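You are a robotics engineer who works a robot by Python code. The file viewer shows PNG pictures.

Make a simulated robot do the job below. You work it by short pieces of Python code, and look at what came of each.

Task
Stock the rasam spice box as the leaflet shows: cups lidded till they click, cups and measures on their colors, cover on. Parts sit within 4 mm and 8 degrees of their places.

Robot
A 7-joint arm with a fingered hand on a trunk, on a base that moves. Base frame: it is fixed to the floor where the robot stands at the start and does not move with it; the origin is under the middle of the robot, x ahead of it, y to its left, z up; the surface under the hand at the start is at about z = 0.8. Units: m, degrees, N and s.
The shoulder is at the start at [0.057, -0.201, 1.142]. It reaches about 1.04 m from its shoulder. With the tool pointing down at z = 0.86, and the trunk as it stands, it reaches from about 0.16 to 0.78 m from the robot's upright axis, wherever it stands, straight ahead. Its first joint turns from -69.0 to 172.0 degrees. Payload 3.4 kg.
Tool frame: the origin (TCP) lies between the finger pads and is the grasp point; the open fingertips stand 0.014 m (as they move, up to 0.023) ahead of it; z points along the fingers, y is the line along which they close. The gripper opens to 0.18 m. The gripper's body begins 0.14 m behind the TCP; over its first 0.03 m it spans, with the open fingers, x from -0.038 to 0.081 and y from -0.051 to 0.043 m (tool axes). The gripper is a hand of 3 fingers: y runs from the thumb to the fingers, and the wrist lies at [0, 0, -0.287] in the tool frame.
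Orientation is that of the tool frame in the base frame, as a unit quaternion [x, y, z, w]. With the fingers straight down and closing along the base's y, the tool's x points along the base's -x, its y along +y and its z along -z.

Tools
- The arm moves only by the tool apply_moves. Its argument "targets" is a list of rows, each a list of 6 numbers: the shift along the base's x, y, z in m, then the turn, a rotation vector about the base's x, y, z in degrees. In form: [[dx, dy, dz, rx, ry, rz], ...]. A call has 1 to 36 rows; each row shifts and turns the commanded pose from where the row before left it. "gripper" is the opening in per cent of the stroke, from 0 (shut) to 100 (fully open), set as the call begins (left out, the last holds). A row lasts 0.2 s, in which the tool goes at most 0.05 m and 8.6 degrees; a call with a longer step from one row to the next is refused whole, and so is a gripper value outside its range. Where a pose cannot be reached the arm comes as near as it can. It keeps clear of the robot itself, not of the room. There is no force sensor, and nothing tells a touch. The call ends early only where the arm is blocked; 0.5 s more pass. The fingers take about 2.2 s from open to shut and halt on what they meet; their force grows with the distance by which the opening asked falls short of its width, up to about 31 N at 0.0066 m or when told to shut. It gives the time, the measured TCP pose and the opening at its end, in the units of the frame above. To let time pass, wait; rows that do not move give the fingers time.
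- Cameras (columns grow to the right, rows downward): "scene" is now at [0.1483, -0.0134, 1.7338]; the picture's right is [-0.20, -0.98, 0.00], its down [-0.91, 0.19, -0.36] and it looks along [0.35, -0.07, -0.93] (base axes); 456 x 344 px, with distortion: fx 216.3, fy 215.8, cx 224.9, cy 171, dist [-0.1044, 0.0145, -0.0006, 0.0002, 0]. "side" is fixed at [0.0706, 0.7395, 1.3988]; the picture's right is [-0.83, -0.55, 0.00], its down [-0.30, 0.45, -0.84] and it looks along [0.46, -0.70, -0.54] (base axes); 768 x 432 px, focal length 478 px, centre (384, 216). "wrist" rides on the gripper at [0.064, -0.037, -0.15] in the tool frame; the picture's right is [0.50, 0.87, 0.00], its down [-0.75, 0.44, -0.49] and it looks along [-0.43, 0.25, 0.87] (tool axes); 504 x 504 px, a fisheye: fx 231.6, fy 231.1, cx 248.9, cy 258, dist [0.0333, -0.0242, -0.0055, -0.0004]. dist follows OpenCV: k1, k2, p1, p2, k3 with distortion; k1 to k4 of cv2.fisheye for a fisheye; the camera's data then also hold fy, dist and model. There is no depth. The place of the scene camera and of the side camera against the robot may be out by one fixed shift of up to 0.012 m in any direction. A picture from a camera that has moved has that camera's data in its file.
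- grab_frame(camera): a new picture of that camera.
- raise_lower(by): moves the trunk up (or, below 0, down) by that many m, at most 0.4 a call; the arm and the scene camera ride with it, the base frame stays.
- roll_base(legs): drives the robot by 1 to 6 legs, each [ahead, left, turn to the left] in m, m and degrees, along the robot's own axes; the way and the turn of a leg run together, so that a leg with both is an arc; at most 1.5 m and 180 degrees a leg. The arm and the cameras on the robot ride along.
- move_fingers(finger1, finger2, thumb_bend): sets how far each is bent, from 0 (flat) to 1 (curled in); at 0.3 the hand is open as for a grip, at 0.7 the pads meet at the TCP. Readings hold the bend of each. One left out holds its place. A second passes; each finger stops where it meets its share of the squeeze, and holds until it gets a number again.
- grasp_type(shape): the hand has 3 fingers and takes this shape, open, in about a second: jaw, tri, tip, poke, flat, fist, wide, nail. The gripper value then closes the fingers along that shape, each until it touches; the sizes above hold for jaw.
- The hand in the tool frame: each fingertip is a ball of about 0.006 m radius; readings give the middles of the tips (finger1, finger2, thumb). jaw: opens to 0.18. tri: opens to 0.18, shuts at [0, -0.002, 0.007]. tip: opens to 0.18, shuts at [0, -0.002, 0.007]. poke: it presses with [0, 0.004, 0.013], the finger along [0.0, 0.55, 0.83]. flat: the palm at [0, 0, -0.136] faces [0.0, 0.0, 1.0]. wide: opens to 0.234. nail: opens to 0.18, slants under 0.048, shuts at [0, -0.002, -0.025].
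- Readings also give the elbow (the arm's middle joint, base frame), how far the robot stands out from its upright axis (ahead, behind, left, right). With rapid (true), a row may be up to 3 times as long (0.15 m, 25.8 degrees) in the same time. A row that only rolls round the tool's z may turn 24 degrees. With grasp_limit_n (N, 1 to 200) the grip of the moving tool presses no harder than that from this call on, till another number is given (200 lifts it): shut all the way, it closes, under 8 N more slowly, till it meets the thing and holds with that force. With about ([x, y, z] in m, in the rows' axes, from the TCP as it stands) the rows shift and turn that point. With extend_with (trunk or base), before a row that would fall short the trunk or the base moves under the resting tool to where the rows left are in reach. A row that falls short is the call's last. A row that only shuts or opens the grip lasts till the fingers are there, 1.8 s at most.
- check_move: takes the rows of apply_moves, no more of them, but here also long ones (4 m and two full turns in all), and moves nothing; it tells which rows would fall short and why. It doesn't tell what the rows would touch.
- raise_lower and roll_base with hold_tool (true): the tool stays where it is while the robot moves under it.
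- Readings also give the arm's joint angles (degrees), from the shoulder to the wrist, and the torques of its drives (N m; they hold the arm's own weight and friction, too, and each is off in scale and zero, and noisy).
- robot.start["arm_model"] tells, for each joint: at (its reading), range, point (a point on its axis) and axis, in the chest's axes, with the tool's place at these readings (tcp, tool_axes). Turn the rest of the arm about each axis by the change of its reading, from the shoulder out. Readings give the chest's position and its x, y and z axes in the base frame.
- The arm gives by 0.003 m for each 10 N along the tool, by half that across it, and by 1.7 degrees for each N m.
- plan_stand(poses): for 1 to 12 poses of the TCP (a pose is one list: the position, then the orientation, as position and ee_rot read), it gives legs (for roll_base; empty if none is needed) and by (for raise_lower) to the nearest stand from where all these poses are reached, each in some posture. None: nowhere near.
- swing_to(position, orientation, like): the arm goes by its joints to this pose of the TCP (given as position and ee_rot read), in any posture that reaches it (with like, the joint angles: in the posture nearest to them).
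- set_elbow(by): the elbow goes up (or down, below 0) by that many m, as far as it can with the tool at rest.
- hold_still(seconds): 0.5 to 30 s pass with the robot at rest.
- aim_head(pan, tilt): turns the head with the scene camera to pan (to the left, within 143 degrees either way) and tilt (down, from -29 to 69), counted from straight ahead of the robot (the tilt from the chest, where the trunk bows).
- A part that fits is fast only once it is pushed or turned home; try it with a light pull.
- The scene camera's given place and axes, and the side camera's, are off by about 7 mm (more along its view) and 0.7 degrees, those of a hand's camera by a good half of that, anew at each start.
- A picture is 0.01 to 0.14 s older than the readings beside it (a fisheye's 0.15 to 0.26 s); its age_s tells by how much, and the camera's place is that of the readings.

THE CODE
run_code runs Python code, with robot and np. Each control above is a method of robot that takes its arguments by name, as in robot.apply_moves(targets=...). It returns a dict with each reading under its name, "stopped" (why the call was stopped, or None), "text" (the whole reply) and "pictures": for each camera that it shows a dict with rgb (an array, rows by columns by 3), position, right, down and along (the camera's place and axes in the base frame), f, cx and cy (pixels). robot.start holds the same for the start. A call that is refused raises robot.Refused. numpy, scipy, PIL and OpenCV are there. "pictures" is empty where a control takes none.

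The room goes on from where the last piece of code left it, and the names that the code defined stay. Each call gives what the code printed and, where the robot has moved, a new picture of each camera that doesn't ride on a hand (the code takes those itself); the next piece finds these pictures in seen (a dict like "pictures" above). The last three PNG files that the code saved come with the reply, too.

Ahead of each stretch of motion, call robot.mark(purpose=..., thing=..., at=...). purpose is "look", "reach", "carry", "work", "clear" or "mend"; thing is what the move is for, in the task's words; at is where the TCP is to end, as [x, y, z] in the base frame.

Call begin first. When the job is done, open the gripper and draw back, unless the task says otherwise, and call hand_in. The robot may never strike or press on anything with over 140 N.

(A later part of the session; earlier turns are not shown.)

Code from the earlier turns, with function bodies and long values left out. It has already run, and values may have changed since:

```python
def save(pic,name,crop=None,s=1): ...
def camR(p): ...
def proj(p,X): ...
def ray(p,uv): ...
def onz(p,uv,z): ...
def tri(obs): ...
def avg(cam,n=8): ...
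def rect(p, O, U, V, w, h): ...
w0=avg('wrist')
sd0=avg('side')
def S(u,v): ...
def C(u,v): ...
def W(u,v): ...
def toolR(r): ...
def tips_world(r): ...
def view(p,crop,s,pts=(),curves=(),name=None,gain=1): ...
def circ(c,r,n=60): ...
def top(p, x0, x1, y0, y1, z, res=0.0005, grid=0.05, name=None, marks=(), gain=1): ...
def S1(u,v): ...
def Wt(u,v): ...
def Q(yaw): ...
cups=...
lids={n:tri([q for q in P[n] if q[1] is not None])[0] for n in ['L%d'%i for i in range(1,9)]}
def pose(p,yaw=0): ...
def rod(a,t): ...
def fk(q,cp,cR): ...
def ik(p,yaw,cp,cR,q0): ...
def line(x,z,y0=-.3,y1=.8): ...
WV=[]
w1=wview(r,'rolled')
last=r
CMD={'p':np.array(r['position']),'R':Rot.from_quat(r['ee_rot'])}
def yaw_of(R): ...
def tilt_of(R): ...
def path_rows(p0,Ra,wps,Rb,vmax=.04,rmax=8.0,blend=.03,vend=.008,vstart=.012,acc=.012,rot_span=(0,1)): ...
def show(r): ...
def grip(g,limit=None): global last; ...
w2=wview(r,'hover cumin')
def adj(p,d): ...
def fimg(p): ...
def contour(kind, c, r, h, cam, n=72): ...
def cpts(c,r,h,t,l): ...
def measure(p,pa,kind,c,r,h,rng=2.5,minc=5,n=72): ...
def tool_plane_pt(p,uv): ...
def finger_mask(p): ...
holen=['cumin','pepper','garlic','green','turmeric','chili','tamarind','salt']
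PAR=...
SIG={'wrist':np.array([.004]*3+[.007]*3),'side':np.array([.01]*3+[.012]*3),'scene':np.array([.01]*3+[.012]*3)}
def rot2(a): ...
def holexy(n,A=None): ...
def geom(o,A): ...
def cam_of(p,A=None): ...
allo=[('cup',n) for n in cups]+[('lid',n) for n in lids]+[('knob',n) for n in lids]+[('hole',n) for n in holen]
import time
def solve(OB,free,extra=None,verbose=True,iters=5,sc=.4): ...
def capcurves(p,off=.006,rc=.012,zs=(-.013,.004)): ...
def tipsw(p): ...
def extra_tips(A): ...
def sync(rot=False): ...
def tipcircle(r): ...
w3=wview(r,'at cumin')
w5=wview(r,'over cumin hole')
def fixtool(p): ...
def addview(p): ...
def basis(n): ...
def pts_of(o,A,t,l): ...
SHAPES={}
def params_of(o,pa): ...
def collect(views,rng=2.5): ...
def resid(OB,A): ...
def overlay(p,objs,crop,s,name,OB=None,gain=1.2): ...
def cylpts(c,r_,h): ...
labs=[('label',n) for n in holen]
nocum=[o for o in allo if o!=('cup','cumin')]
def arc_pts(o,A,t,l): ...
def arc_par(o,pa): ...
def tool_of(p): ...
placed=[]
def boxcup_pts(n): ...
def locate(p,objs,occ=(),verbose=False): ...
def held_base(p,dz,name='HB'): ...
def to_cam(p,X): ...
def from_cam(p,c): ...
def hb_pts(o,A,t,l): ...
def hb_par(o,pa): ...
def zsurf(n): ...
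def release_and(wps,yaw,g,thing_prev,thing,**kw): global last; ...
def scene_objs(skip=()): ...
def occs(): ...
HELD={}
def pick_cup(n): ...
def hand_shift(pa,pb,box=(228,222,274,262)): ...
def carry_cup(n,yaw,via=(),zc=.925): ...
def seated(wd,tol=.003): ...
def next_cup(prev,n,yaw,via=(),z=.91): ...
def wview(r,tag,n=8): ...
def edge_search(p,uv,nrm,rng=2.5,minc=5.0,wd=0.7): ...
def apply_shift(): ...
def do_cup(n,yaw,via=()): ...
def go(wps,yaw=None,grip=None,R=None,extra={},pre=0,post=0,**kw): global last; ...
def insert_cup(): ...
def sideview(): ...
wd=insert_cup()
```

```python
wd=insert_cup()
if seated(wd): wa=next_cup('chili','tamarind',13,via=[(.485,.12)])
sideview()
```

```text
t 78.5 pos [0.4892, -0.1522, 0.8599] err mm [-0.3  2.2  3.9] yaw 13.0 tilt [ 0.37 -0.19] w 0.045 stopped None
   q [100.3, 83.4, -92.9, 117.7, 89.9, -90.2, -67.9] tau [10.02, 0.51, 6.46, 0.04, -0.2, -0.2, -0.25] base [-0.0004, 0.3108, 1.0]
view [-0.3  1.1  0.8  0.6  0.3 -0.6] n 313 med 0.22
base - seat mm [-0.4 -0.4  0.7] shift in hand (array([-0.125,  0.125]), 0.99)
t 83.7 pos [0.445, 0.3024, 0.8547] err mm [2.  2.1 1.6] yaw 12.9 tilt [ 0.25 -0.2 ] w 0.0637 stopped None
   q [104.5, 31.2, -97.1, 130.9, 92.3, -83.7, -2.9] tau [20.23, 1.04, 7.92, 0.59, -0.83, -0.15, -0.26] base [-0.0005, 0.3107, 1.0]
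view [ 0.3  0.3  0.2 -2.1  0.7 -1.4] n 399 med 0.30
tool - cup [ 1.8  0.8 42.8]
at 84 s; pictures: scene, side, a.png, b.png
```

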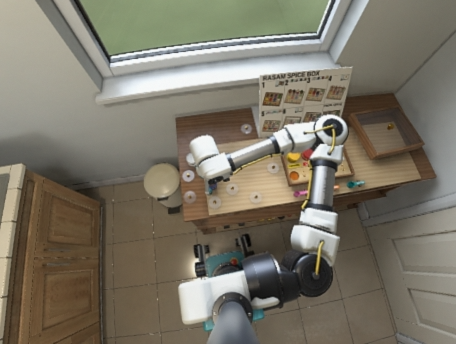

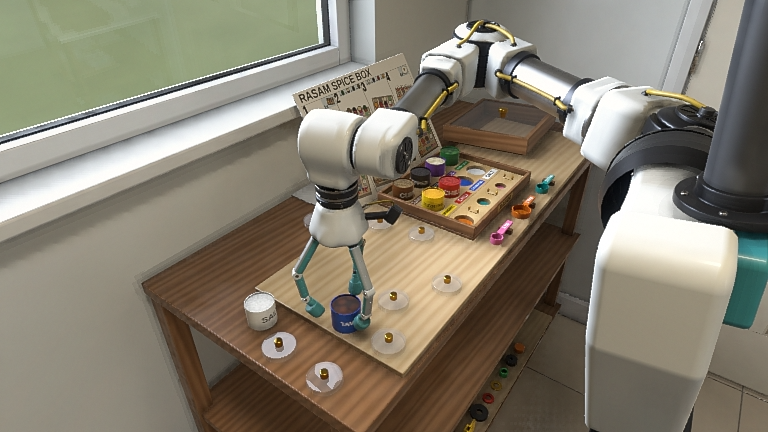

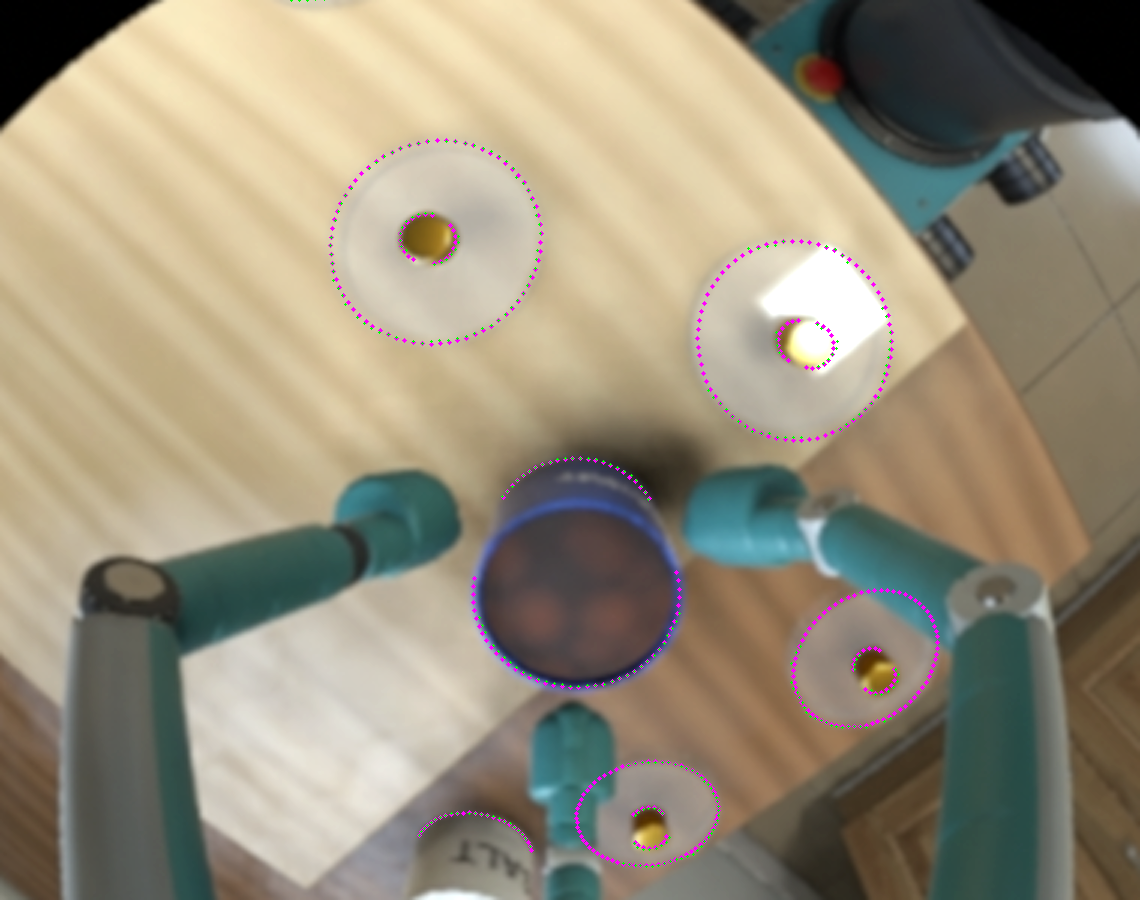

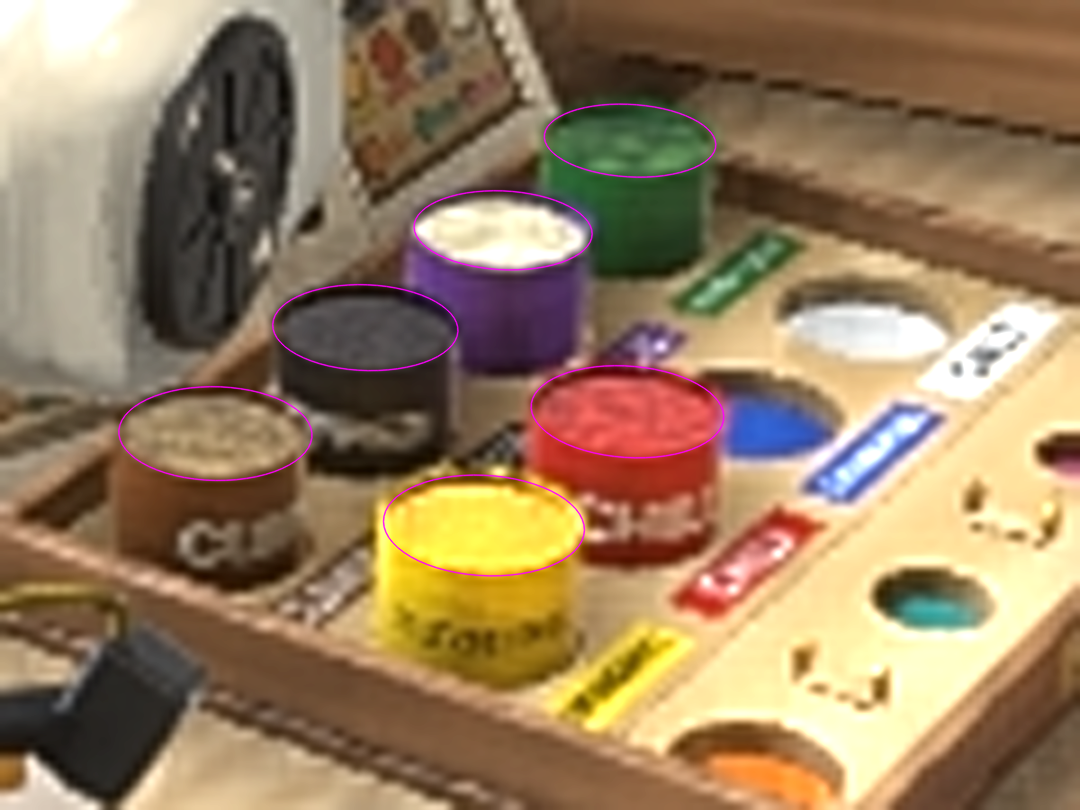

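```python
def boxloc(xy,A=None): A=A or PAR; return rot2(-A['box'][2])@(np.array(xy)-A['box'][:2])
def boxw(loc,A=None): A=A or PAR; return A['box'][:2]+np.asarray(loc)@rot2(A['box'][2]).T
byt={p['tag'].split('#')[0]:p for p in WV}
def Wz(p,u,v,crop,s,z): return onz(cam_of(p),[crop[0]+(u+.5)/s-.5,crop[1]+(v+.5)/s-.5],z)
zt_=PAR['hole'][1]
PAR['mh_orange']=np.r_[boxloc(Wz(byt['low turmeric'],868,380,(40,40),3,zt_)[:2]),.0205]
PAR['mh_teal']=np.r_[boxloc(Wz(byt['low chili'],823,308,(40,40),3,zt_)[:2]),.0155]
PAR['mh_pink']=np.r_[boxloc(Wz(byt['low chili'],586,77,(40,40),3,zt_)[:2]),.013]
def mh_pts(o,A,t,l): v=A['mh_'+o[1]]; return cpts(np.r_[boxw(v[:2],A),A['hole'][1]],v[2],0,t,0*t)
SHAPES['mhole']=(mh_pts,lambda o,pa:(np.linspace(0,2*np.pi,48,endpoint=False),np.zeros(48)))
mholes=[('mhole',m) for m in('orange','teal','pink')]
vs=[(w5,mholes)]+[(byt[a+' '+m],mholes) for m in('pepper','garlic','green','turmeric','chili') for a in('low','in')]
for rng in (3,1.5):
    O=collect(vs,rng); solve(O,['mh_orange','mh_teal','mh_pink'],verbose=rng<2)
labs=labs+mholes
do_cup('tamarind',13,via=[(.485,.12)])
```

```text
mh_orange [-124.3  120.2   21.2] +- [0.1 0.1 0. ]
mh_teal [-124.5   23.9   15.7] +- [0. 0. 0.]
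mh_pink [-124.5  -67.7   13.4] +- [0. 0. 0.]
median |res| 0.113
t 85.3 pos [0.445, 0.3023, 0.8545] err mm [2.  2.  1.4] yaw 12.9 tilt [ 0.25 -0.2 ] w 0.0463 stopped None
   q [104.5, 31.2, -97.1, 130.9, 92.3, -83.7, -2.9] tau [20.75, 0.64, 8.27, 0.39, -0.76, -0.18, -0.25] base [-0.0005, 0.3108, 1.0]
   tips [[0.0249, 0.0152, 0.007], [-0.0242, 0.014, 0.0064], [-0.0002, -0.0281, 0.006]]
view [ 0.  -0.5  0.9 -1.6  0.9 -1.4] n 326 med 0.29
tool [0.4447 0.3005 0.8531] dz 0.0416 tipcircle (array([0.0006994 , 0.00030358]), np.float64(0.028417815413400827))
base by tips [0.444  0.3005 0.8115] by picture [0.4444 0.3006] n 41 med 0.17
t 89.7 pos [0.4849, -0.2236, 0.8736] err mm [-3.7  2.2 -0.2] yaw 12.9 tilt [ 0.25 -0.2 ] w 0.0464 stopped None
   q [101.7, 86.6, -91.5, 110.1, 90.8, -92.8, -78.6] tau [12.41, -0.29, 8.9, 1.06, -0.87, -0.27, -0.25] base [-0.0005, 0.3108, 1.0]
view [-0.8  1.4 -2.5  0.5 -0.  -0.4] n 273 med 0.20
true-cmd [-1.9  0.9  2.1] base [ 0.4865 -0.2248  0.8343] delta [ 1.84 -0.82] shift in hand (array([-0.125,  0.25 ]), 0.95)
delta with shift [ 1.63 -0.89] match 0.95
at 90 s; pictures: scene, side, a.png, b.png
```

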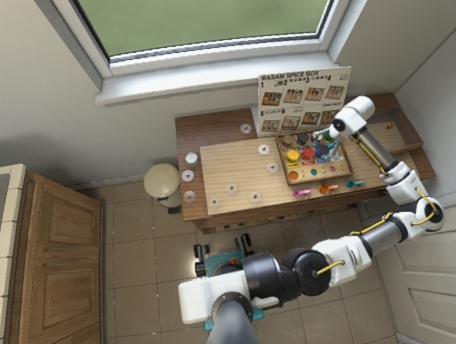

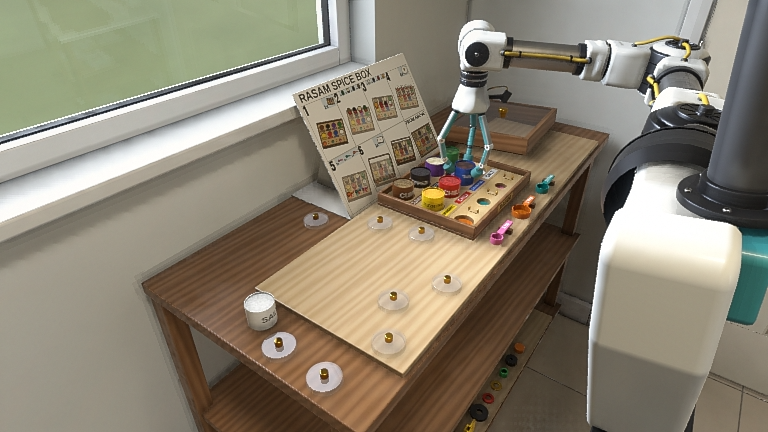

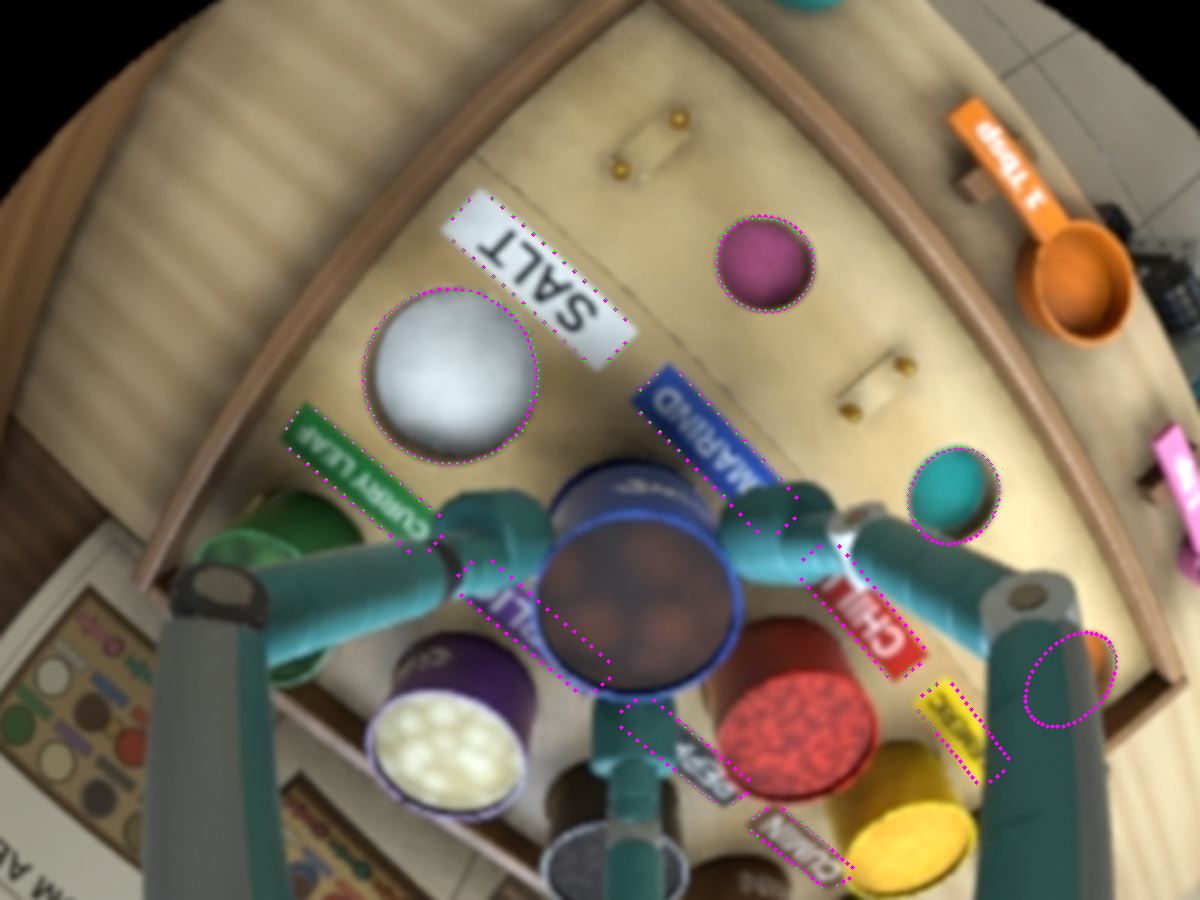

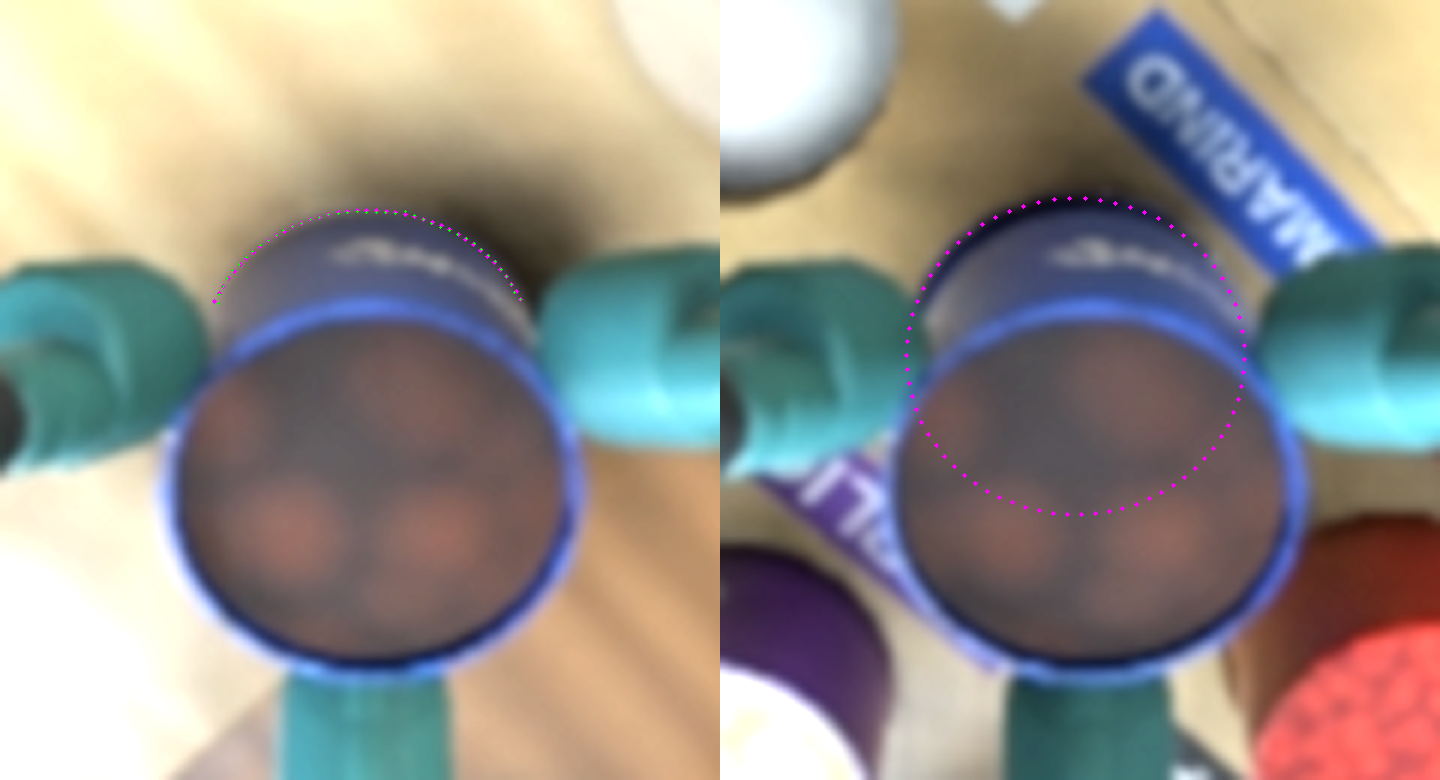

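```python
wd=insert_cup()
if seated(wd): wa=next_cup('tamarind','salt',13)
sideview()
```

```text
t 90.9 pos [0.4896, -0.2247, 0.8612] err mm [-0.7  2.   0.7] yaw 12.9 tilt [ 0.25 -0.2 ] w 0.0465 stopped None
   q [100.3, 86.2, -92.1, 109.4, 90.0, -91.0, -78.9] tau [12.15, -1.22, 8.47, 0.49, -0.64, -0.06, -0.19] base [-0.0005, 0.3108, 1.0]
view [-0.5  1.  -0.3  0.5 -0.8 -0.3] n 287 med 0.20
base - seat mm [1.2 0.3 1.4] shift in hand (array([-0.125, -0.125]), 0.96)
t 96.7 pos [0.5737, 0.3688, 0.843] err mm [-1.   2.   1.9] yaw 12.9 tilt [ 0.25 -0.2 ] w 0.0634 stopped None
   q [101.1, 17.3, -96.7, 101.0, 92.4, -84.0, -18.8] tau [24.56, 1.11, 8.76, 0.39, -0.91, -0.17, -0.19] base [-0.0005, 0.3107, 1.0]
view [ 0.  -1.1 -0.1 -1.  -0.4 -0.1] n 183 med 0.31
tool - cup [-0.8  0.2 41.3]
at 97 s; pictures: scene, side, a.png, b.png
```

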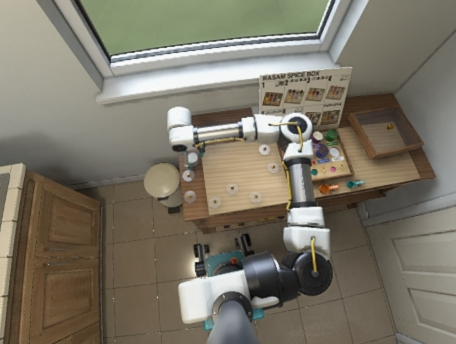

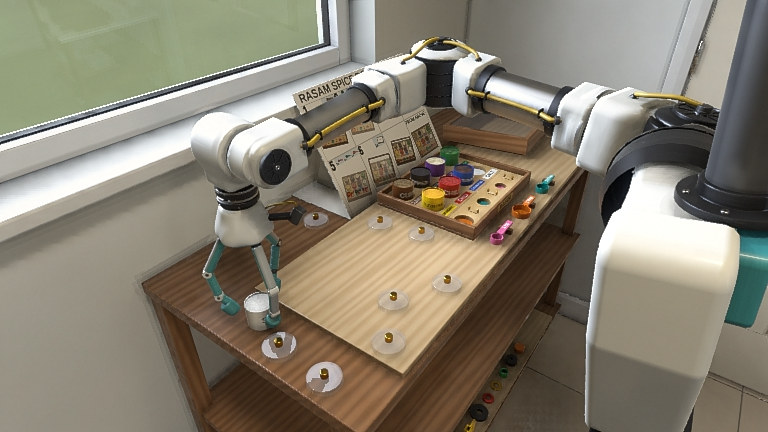

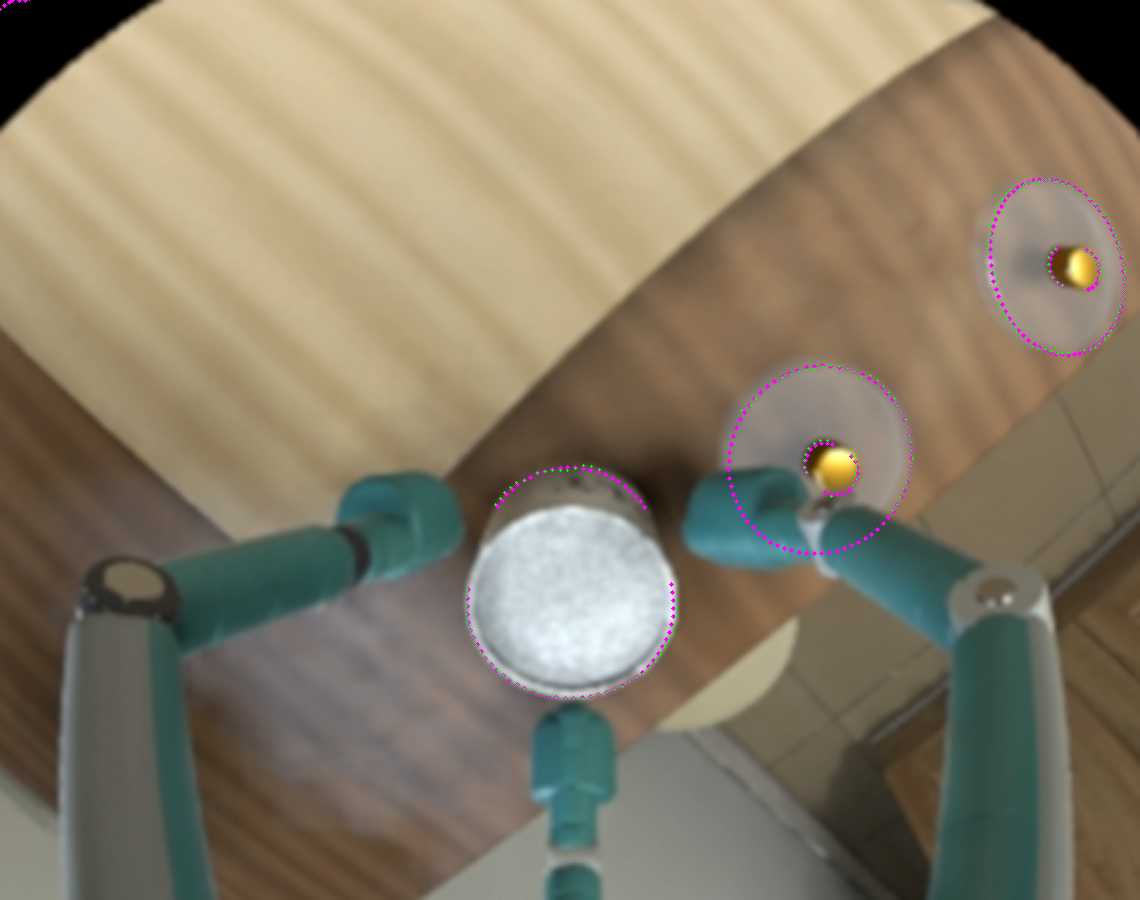

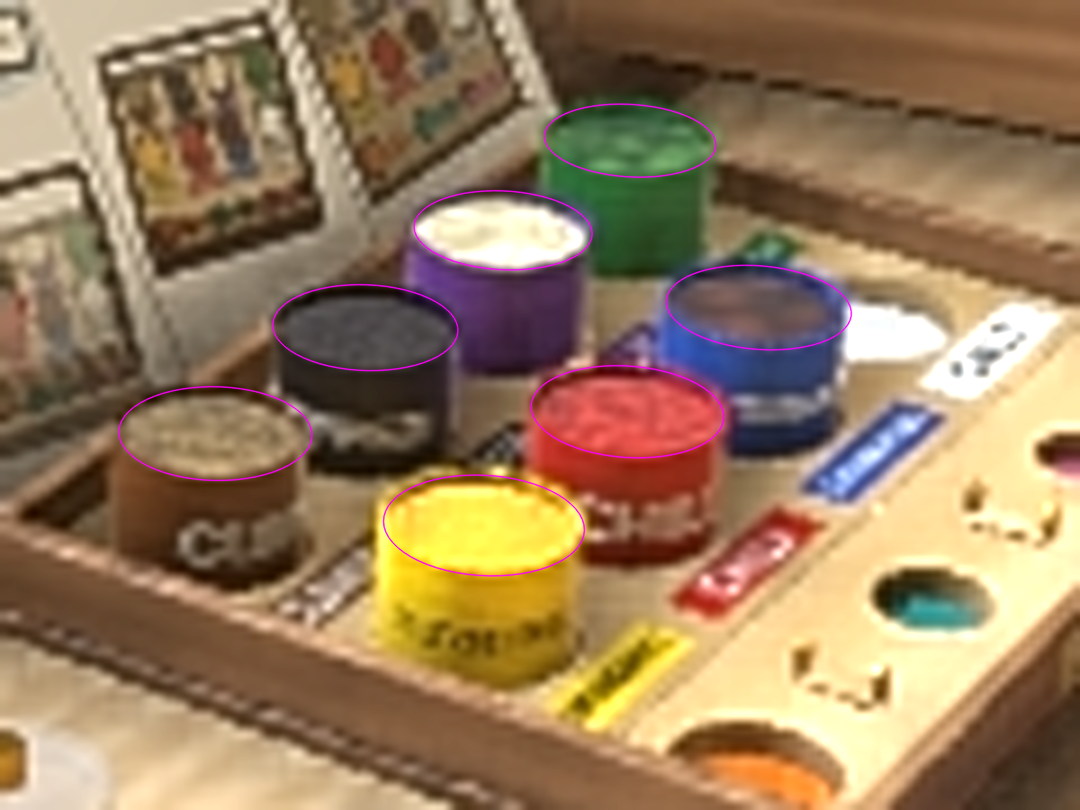

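```python
do_cup('salt',13)
```

```text
t 98.1 pos [0.5735, 0.3689, 0.8427] err mm [-1.2  2.1  1.6] yaw 12.9 tilt [ 0.25 -0.2 ] w 0.0477 stopped None
   q [101.0, 17.3, -96.8, 101.0, 92.4, -84.0, -18.8] tau [25.99, 0.84, 9.29, 0.27, -0.81, -0.31, -0.23] base [-0.0005, 0.3108, 1.0]
   tips [[0.0254, 0.014, 0.007], [-0.0238, 0.0139, 0.0059], [-0.0002, -0.029, 0.0056]]
view [-1.  -1.8  0.7 -0.7  1.4  1.4] n 136 med 0.42
tool [0.5744 0.366  0.8397] dz 0.0401 tipcircle (array([ 0.00082935, -0.00049236]), np.float64(0.028526218097249634))
base by tips [0.5738 0.3651 0.7996] by picture [0.5748 0.3662] n 36 med 0.19
t 103.4 pos [0.4836, -0.2944, 0.8715] err mm [-2.   3.4 -0.8] yaw 13.0 tilt [ 0.25 -0.2 ] w 0.0477 stopped None
   q [98.9, 87.3, -89.4, 99.9, 90.0, -92.4, -89.6] tau [12.35, 0.45, 9.01, 1.15, -0.9, -0.23, -0.23] base [-0.0005, 0.3108, 1.0]
view [-0.2  0.3  0.6 -0.  -0.6  0.4] n 138 med 0.11
true-cmd [-0.2  2.6 -0.3] base [ 0.4857 -0.2949  0.8319] delta [ 0.15 -2.49] shift in hand (array([-0.25,  0.25]), 0.96)
delta with shift [-0.12 -2.49] match 0.96
at 103 s; pictures: scene, side, a.png, b.png
```

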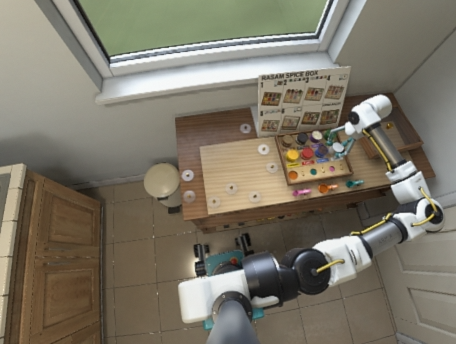

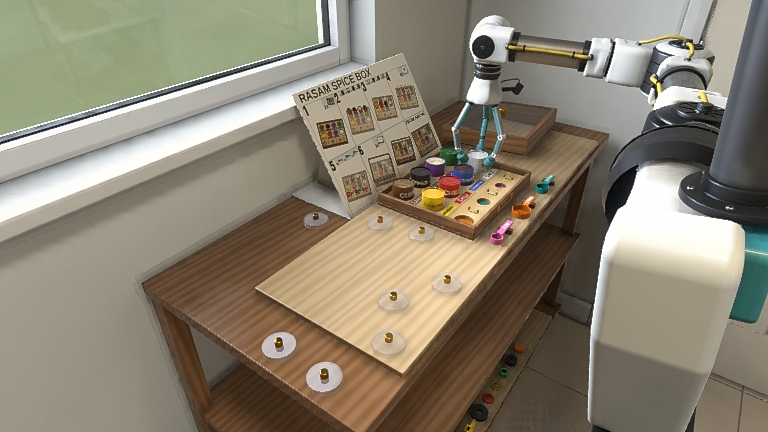

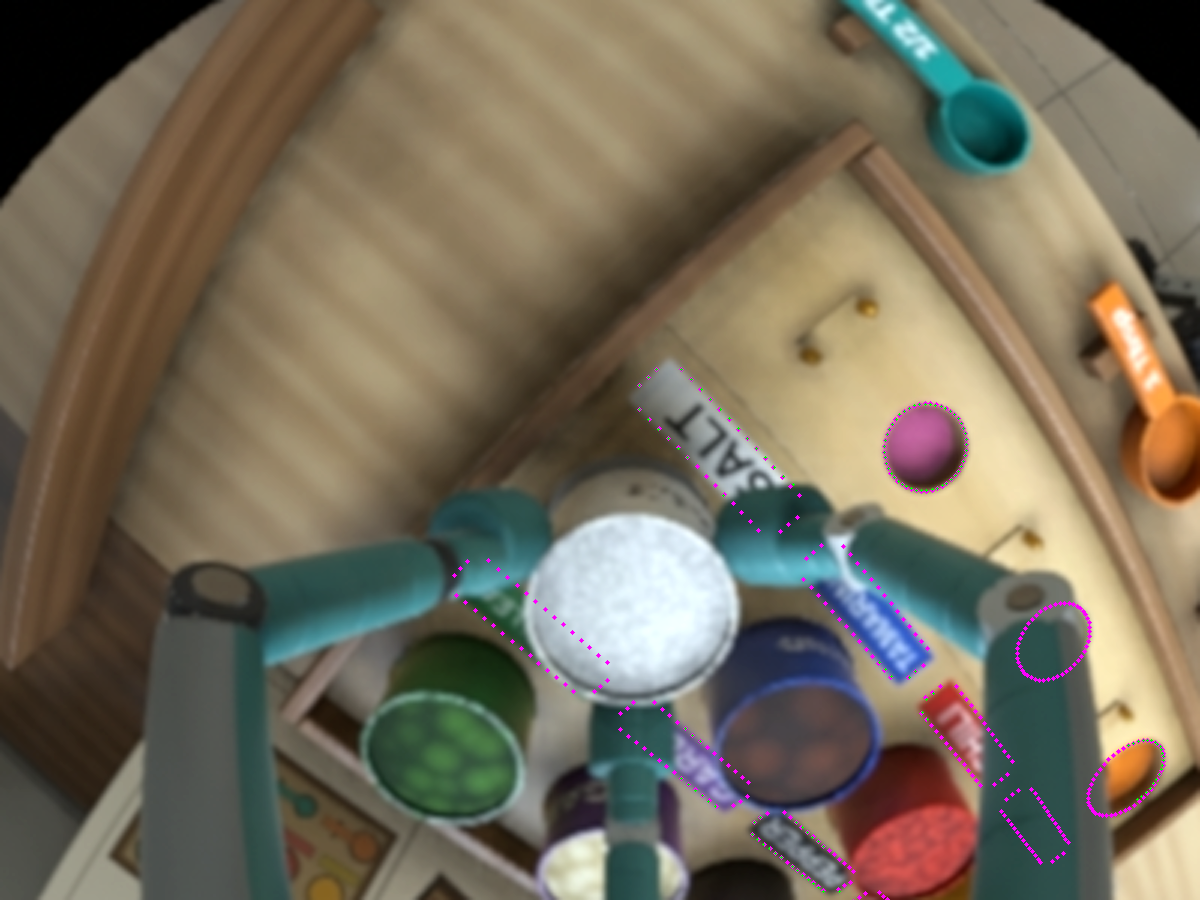

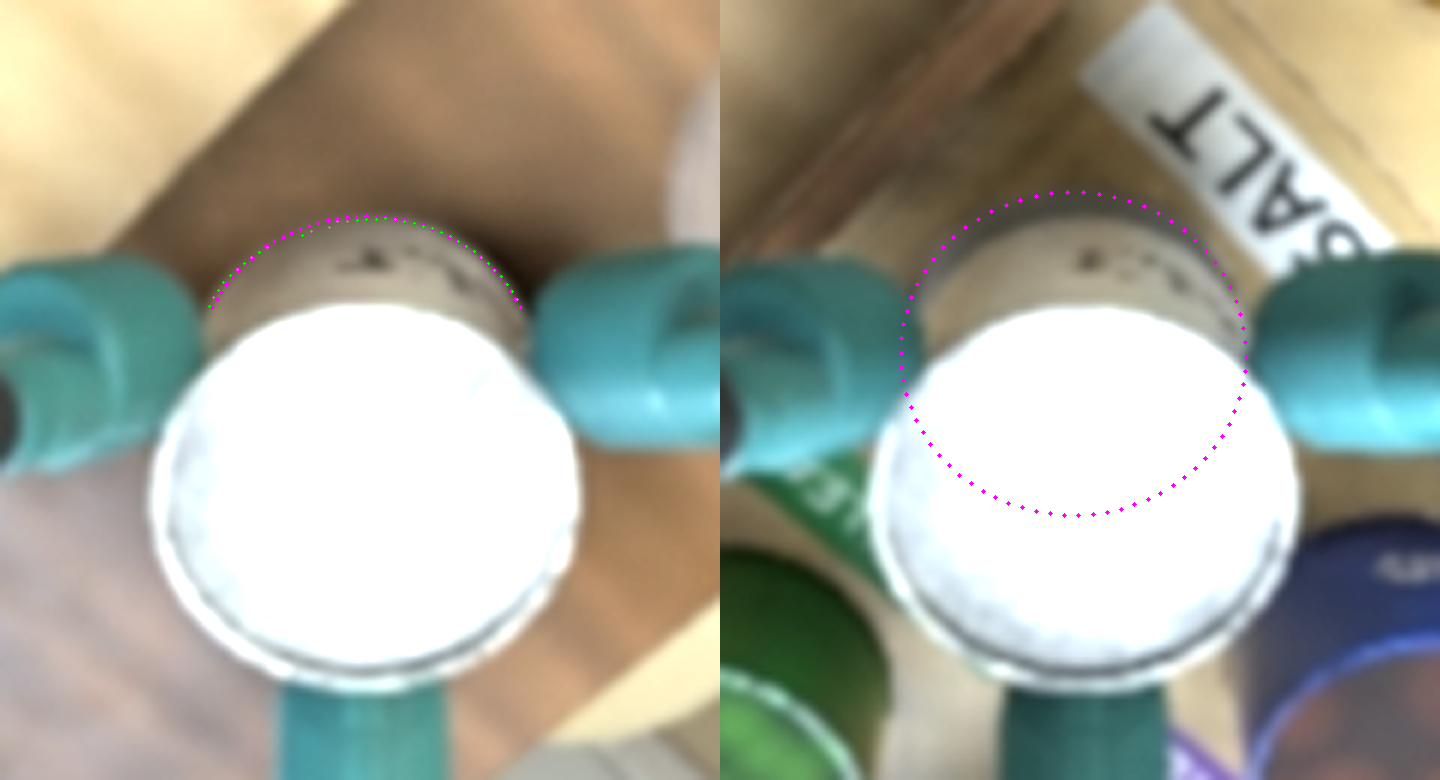

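```python
wd=insert_cup(); print(seated(wd))
byt={p['tag'].split('#')[0]:p for p in WV}
sdn=avg('side',16)
view(cam_of(sdn),(255,320,415,400),9,name='a.png',gain=1.1)
def zoom(p,X,half=30,s=8,gain=1.2,**k):
    u=np.round(proj(cam_of(p),X)).astype(int); u=np.clip(u,half,np.array(p['rgb'].shape[1::-1])-half)
    return view(cam_of(p),(u[0]-half,u[1]-half,u[0]+half,u[1]+half),s,gain=gain,**k)
def L(n): return np.r_[PAR[n],zsurf(n)+.008]
ims=[zoom(byt['at cumin'],L('L1'),40,6,1.6),zoom(byt['at garlic'],L('L1'),40,6,1.6),zoom(byt['at salt'],L('L8'),40,6,1.4),zoom(byt['at pepper'],L('L5'),40,6,1.1),zoom(byt['at tamarind'],L('L7'),40,6,1.3),zoom(byt['at turmeric'],L('L1'),40,6,1.6)]
save(np.vstack([np.hstack(ims[:3]),np.hstack(ims[3:])]),'b.png')
```

```text
t 104.5 pos [0.484, -0.2986, 0.8619] err mm [-1.5  1.7  3.1] yaw 12.9 tilt [ 0.25 -0.2 ] w 0.0477 stopped None
   q [97.6, 87.3, -89.8, 99.1, 89.7, -90.7, -90.3] tau [11.24, -0.13, 7.84, -0.18, -0.9, -0.13, -0.26] base [-0.0005, 0.3108, 1.0]
view [-0.9  1.4  0.2  1.  -0.7  0.3] n 150 med 0.12
base - seat mm [ 0.2 -1.4  1.2] shift in hand (array([0.25, 0.25]), 0.98)
True
at 104 s; pictures: scene, side, a.png, b.png
```

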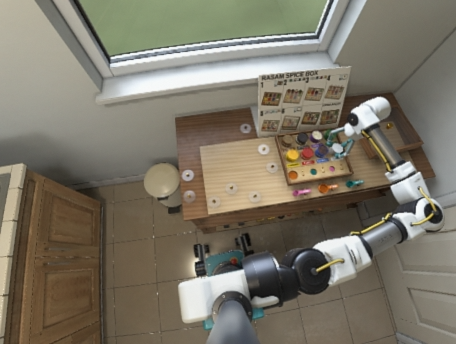

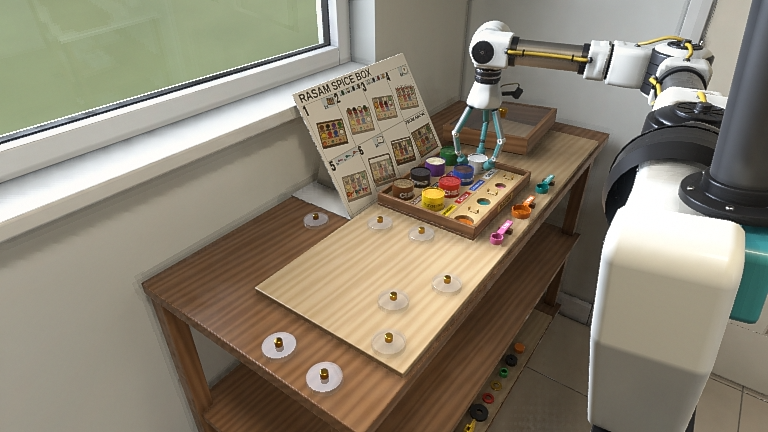

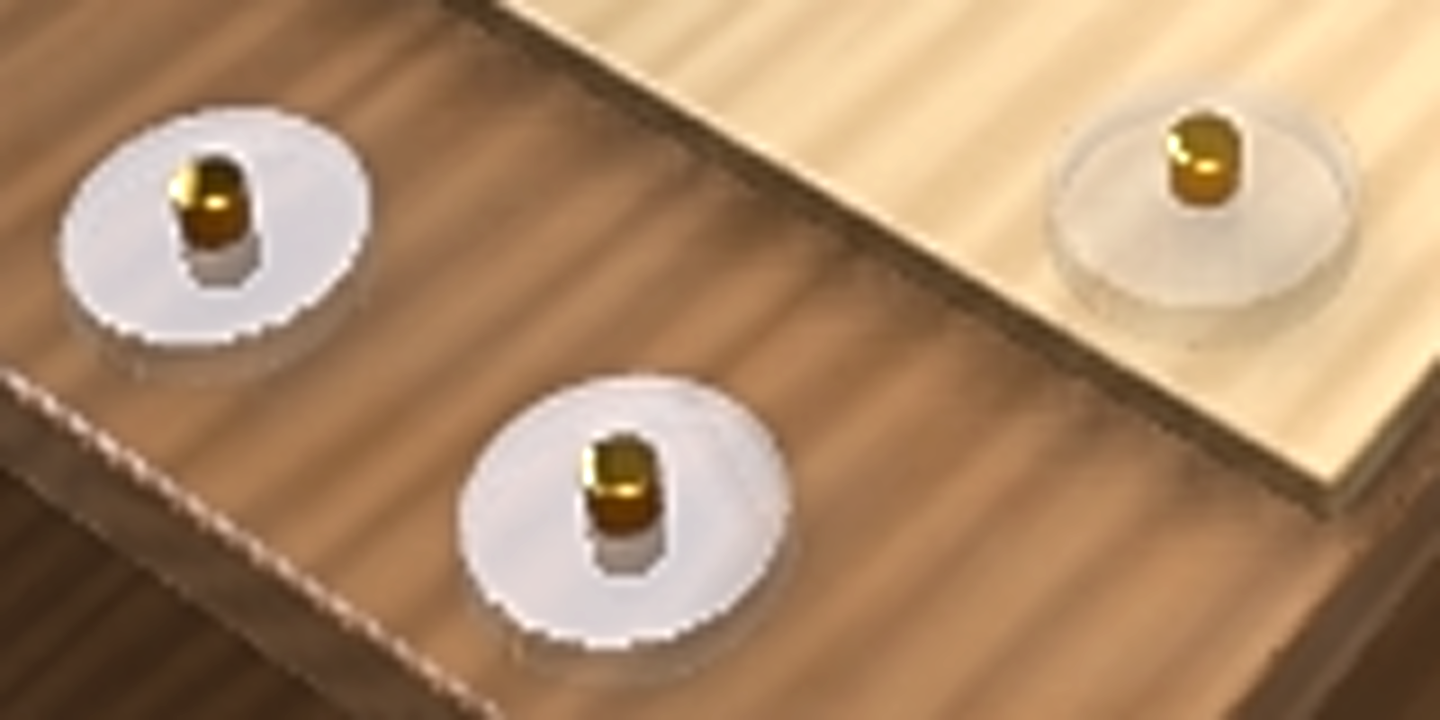

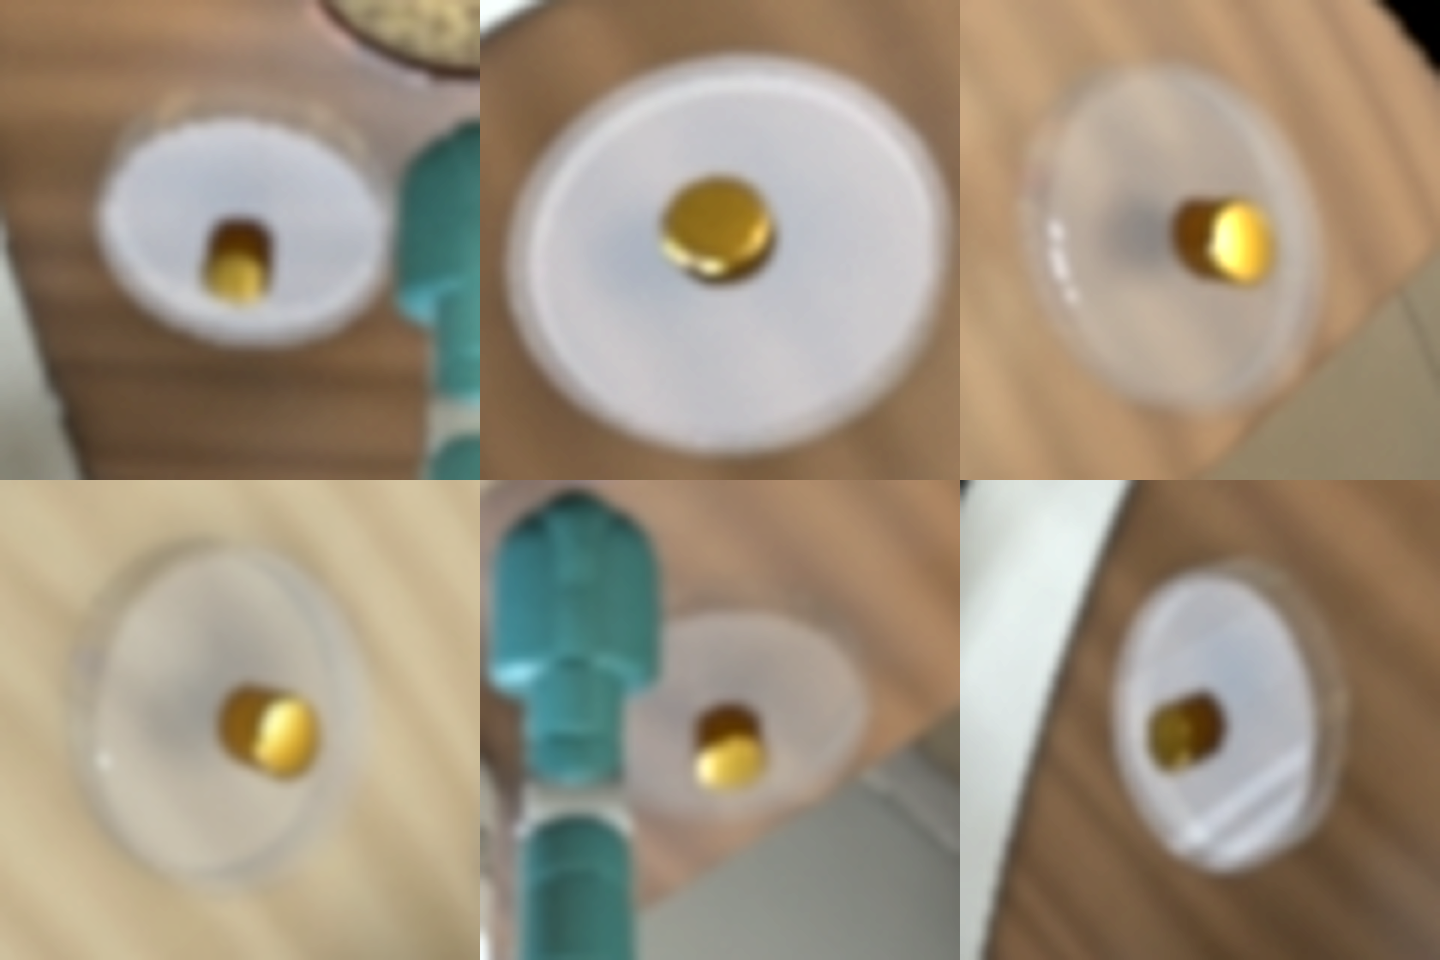

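```python
order=['cumin','pepper','garlic','green','turmeric','chili','tamarind','salt']
lido=[(k,m) for m in lids for k in('lid','knob')]
VIEWS=[(w0,allo+labs),(w1,allo+labs),(w2,allo+labs),(w3,allo+labs),(w5,nocum+labs,[cylpts(PAR['H5'][:3],.025,.041)])]
for i,n in enumerate(order):
    pl=order[:i]; rest=order[i+1:]; oc=[boxcup_pts(m) for m in pl]
    if i>0:
        p=byt['grip '+n]; VIEWS.append((p,[('cup',m) for m in rest]+lido+[('hole',m) for m in order[i:]]+labs,oc+[cylpts(p['tp'],.027,.046)]))
    p=byt['in '+n]; VIEWS.append((p,lido+[('hole',m) for m in rest]+labs,oc+[cylpts(p['tp'],.027,.046)]))
for p in (w2,w3,w5): SIG['v'+p['tag']]=np.array([.0008,.0012,.002]+[.0012]*3)
VIEWS.append((sd0,[o for o in allo if o[0] in('cup','hole','knob')]))
free=['wrist','side','zt','zb','cup','lid','knob','box','grid','hole','label','mh_orange','mh_teal','mh_pink']+list(cups)+list(lids)+['v'+v[0]['tag'] for v in VIEWS[:-1]]
t0=time.time()
for rng in (1.5,1.2):
    OB=collect(VIEWS,rng); solve(OB,free,extra=extra_tips,verbose=2 if rng<1.5 else 0,iters=3)
print(time.time()-t0)
```

```text
wrist [-1.1  0.4  1.2  1.2  0.8  1.6] +- [0.2 0.6 1.2 0.5 0.5 0.6]
side [-0.1  3.8 -2.1  0.   4.4  1.4] +- [1.  1.4 1.1 0.9 0.9 0.8]
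zt [800.2] +- [1.3]
zb [812.] +- [1.3]
cup [24.7 41. ] +- [0.  0.1]
lid [27.3  7.8] +- [0.  0.1]
knob [ 6.  19.2  9.8] +- [0.1 0.2 0.2]
box [ 527.9 -192.   -35.3] +- [0.5 0.3 0.6]
grid [71.8 80.1] +- [0.1 0.1]
hole [ 25.7 827.8] +- [0.  1.3]
label [-38.1  29.8   7.8] +- [0. 0. 0.]
mh_orange [-124.7  120.6   21.3] +- [0.1 0.1 0. ]
mh_teal [-124.9   24.    15.8] +- [0.1 0.1 0. ]
mh_pink [-124.9  -67.8   13.4] +- [0.1 0.1 0. ]
green [713.2 283.3] +- [0.5 0.4]
garlic [736.5 196.8] +- [0.5 0.4]
pepper [527.8 125. ] +- [0.4 0.3]
cumin [611.6 134.9] +- [0.4 0.3]
salt [574.4 366.9] +- [0.4 0.4]
tamarind [441.8 300.9] +- [0.4 0.4]
chili [664.8 387.4] +- [0.5 0.4]
turmeric [603.8 269.1] +- [0.4 0.4]
L1 [697.7  83.9] +- [0.4 0.4]
L2 [560.9  28.7] +- [0.4 0.3]
L3 [465.   14.1] +- [0.4 0.3]
L4 [346.9 124.2] +- [0.4 0.4]
L5 [404.1 216.2] +- [0.4 0.4]
L6 [357.6 301.2] +- [0.4 0.4]
L7 [504.2 397.9] +- [0.5 0.4]
L8 [404.3 404.3] +- [0.5 0.4]
vstart [ 0.4  0.2 -0.8 -0.4  0.3 -0.3] +- [0.4 0.4 0.3 0.8 0.7 0.5]
vrolled [ 0.4  1.6 -0.8  1.9 -0.2  0.3] +- [0.4 0.4 0.3 0.8 0.7 0.5]
vhover cumin [-0.4 -1.   2.2 -0.1 -0.4  0. ] +- [0.4 0.3 0.2 0.8 0.5 0.4]
vat cumin [-0.7  1.  -1.2 -1.3 -0.7  0.9] +- [0.4 0.3 0.2 0.7 0.6 0.4]
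vover cumin hole [-0.7 -0.1 -0.9 -0.3 -0.4 -0.2] +- [0.3 0.3 0.2 0.8 0.5 0.4]
vin cumin#7 [ 0.4 -0.2  0.6 -0.4  0.5  1. ] +- [0.3 0.2 0.2 0.9 0.6 0.5]
vgrip pepper#9 [ 0.1 -0.7 -0.4  1.1  1.5  0.1] +- [0.2 0.2 0.2 0.6 0.6 0.4]
vin pepper#11 [ 1.2  0.7  0.1 -0.5  0.  -0.7] +- [0.2 0.2 0.2 0.8 0.6 0.5]
vgrip garlic#13 [-0.3 -0.4 -0.2  0.5 -1.2  0.2] +- [0.3 0.3 0.2 1.  0.8 0.7]
vin garlic#15 [-0.5  0.5 -1.   0.2 -0.  -0.9] +- [0.2 0.2 0.2 0.8 0.6 0.5]
vgrip green#18 [-0.9 -0.5 -0.5 -0.5  1.   0.9] +- [0.3 0.3 0.2 1.1 0.8 0.7]
vin green#20 [ 0.2 -0.6 -0.  -1.2  0.2 -0. ] +- [0.3 0.3 0.3 0.8 0.7 0.6]
vgrip turmeric#22 [-0.8 -1.   0.  -0.   0.7 -0.4] +- [0.3 0.2 0.2 0.8 0.7 0.5]
vin turmeric#24 [ 0.3  0.2  1.1 -0.9 -0.3  1. ] +- [0.2 0.2 0.2 0.8 0.6 0.5]
vgrip chili#26 [ 0.5 -0.3  0.7 -0.   0.4  0.4] +- [0.3 0.3 0.3 1.1 1.1 1.1]
vin chili#28 [ 0.1  0.7  0.3  1.  -0.4 -1.7] +- [0.2 0.2 0.2 0.7 0.6 0.5]
vgrip tamarind#30 [ 0.9 -0.2  1.2 -0.9  0.4 -1. ] +- [0.3 0.3 0.2 0.9 0.7 0.6]
vin tamarind#32 [ 0.   0.4 -0.8  0.7 -1.   0.1] +- [0.3 0.3 0.2 0.7 0.6 0.5]
vgrip salt#34 [-0.3 -0.9  0.5 -0.2  0.9  0.8] +- [0.3 0.3 0.4 1.1 1.1 1.1]
vin salt#36 [-0.5  0.5 -0.2  1.3 -1.3  0. ] +- [0.3 0.3 0.3 0.8 0.7 0.6]
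median |res| 0.200
26.39066243171692
at 104 s; pictures: none, as the robot has not moved
```

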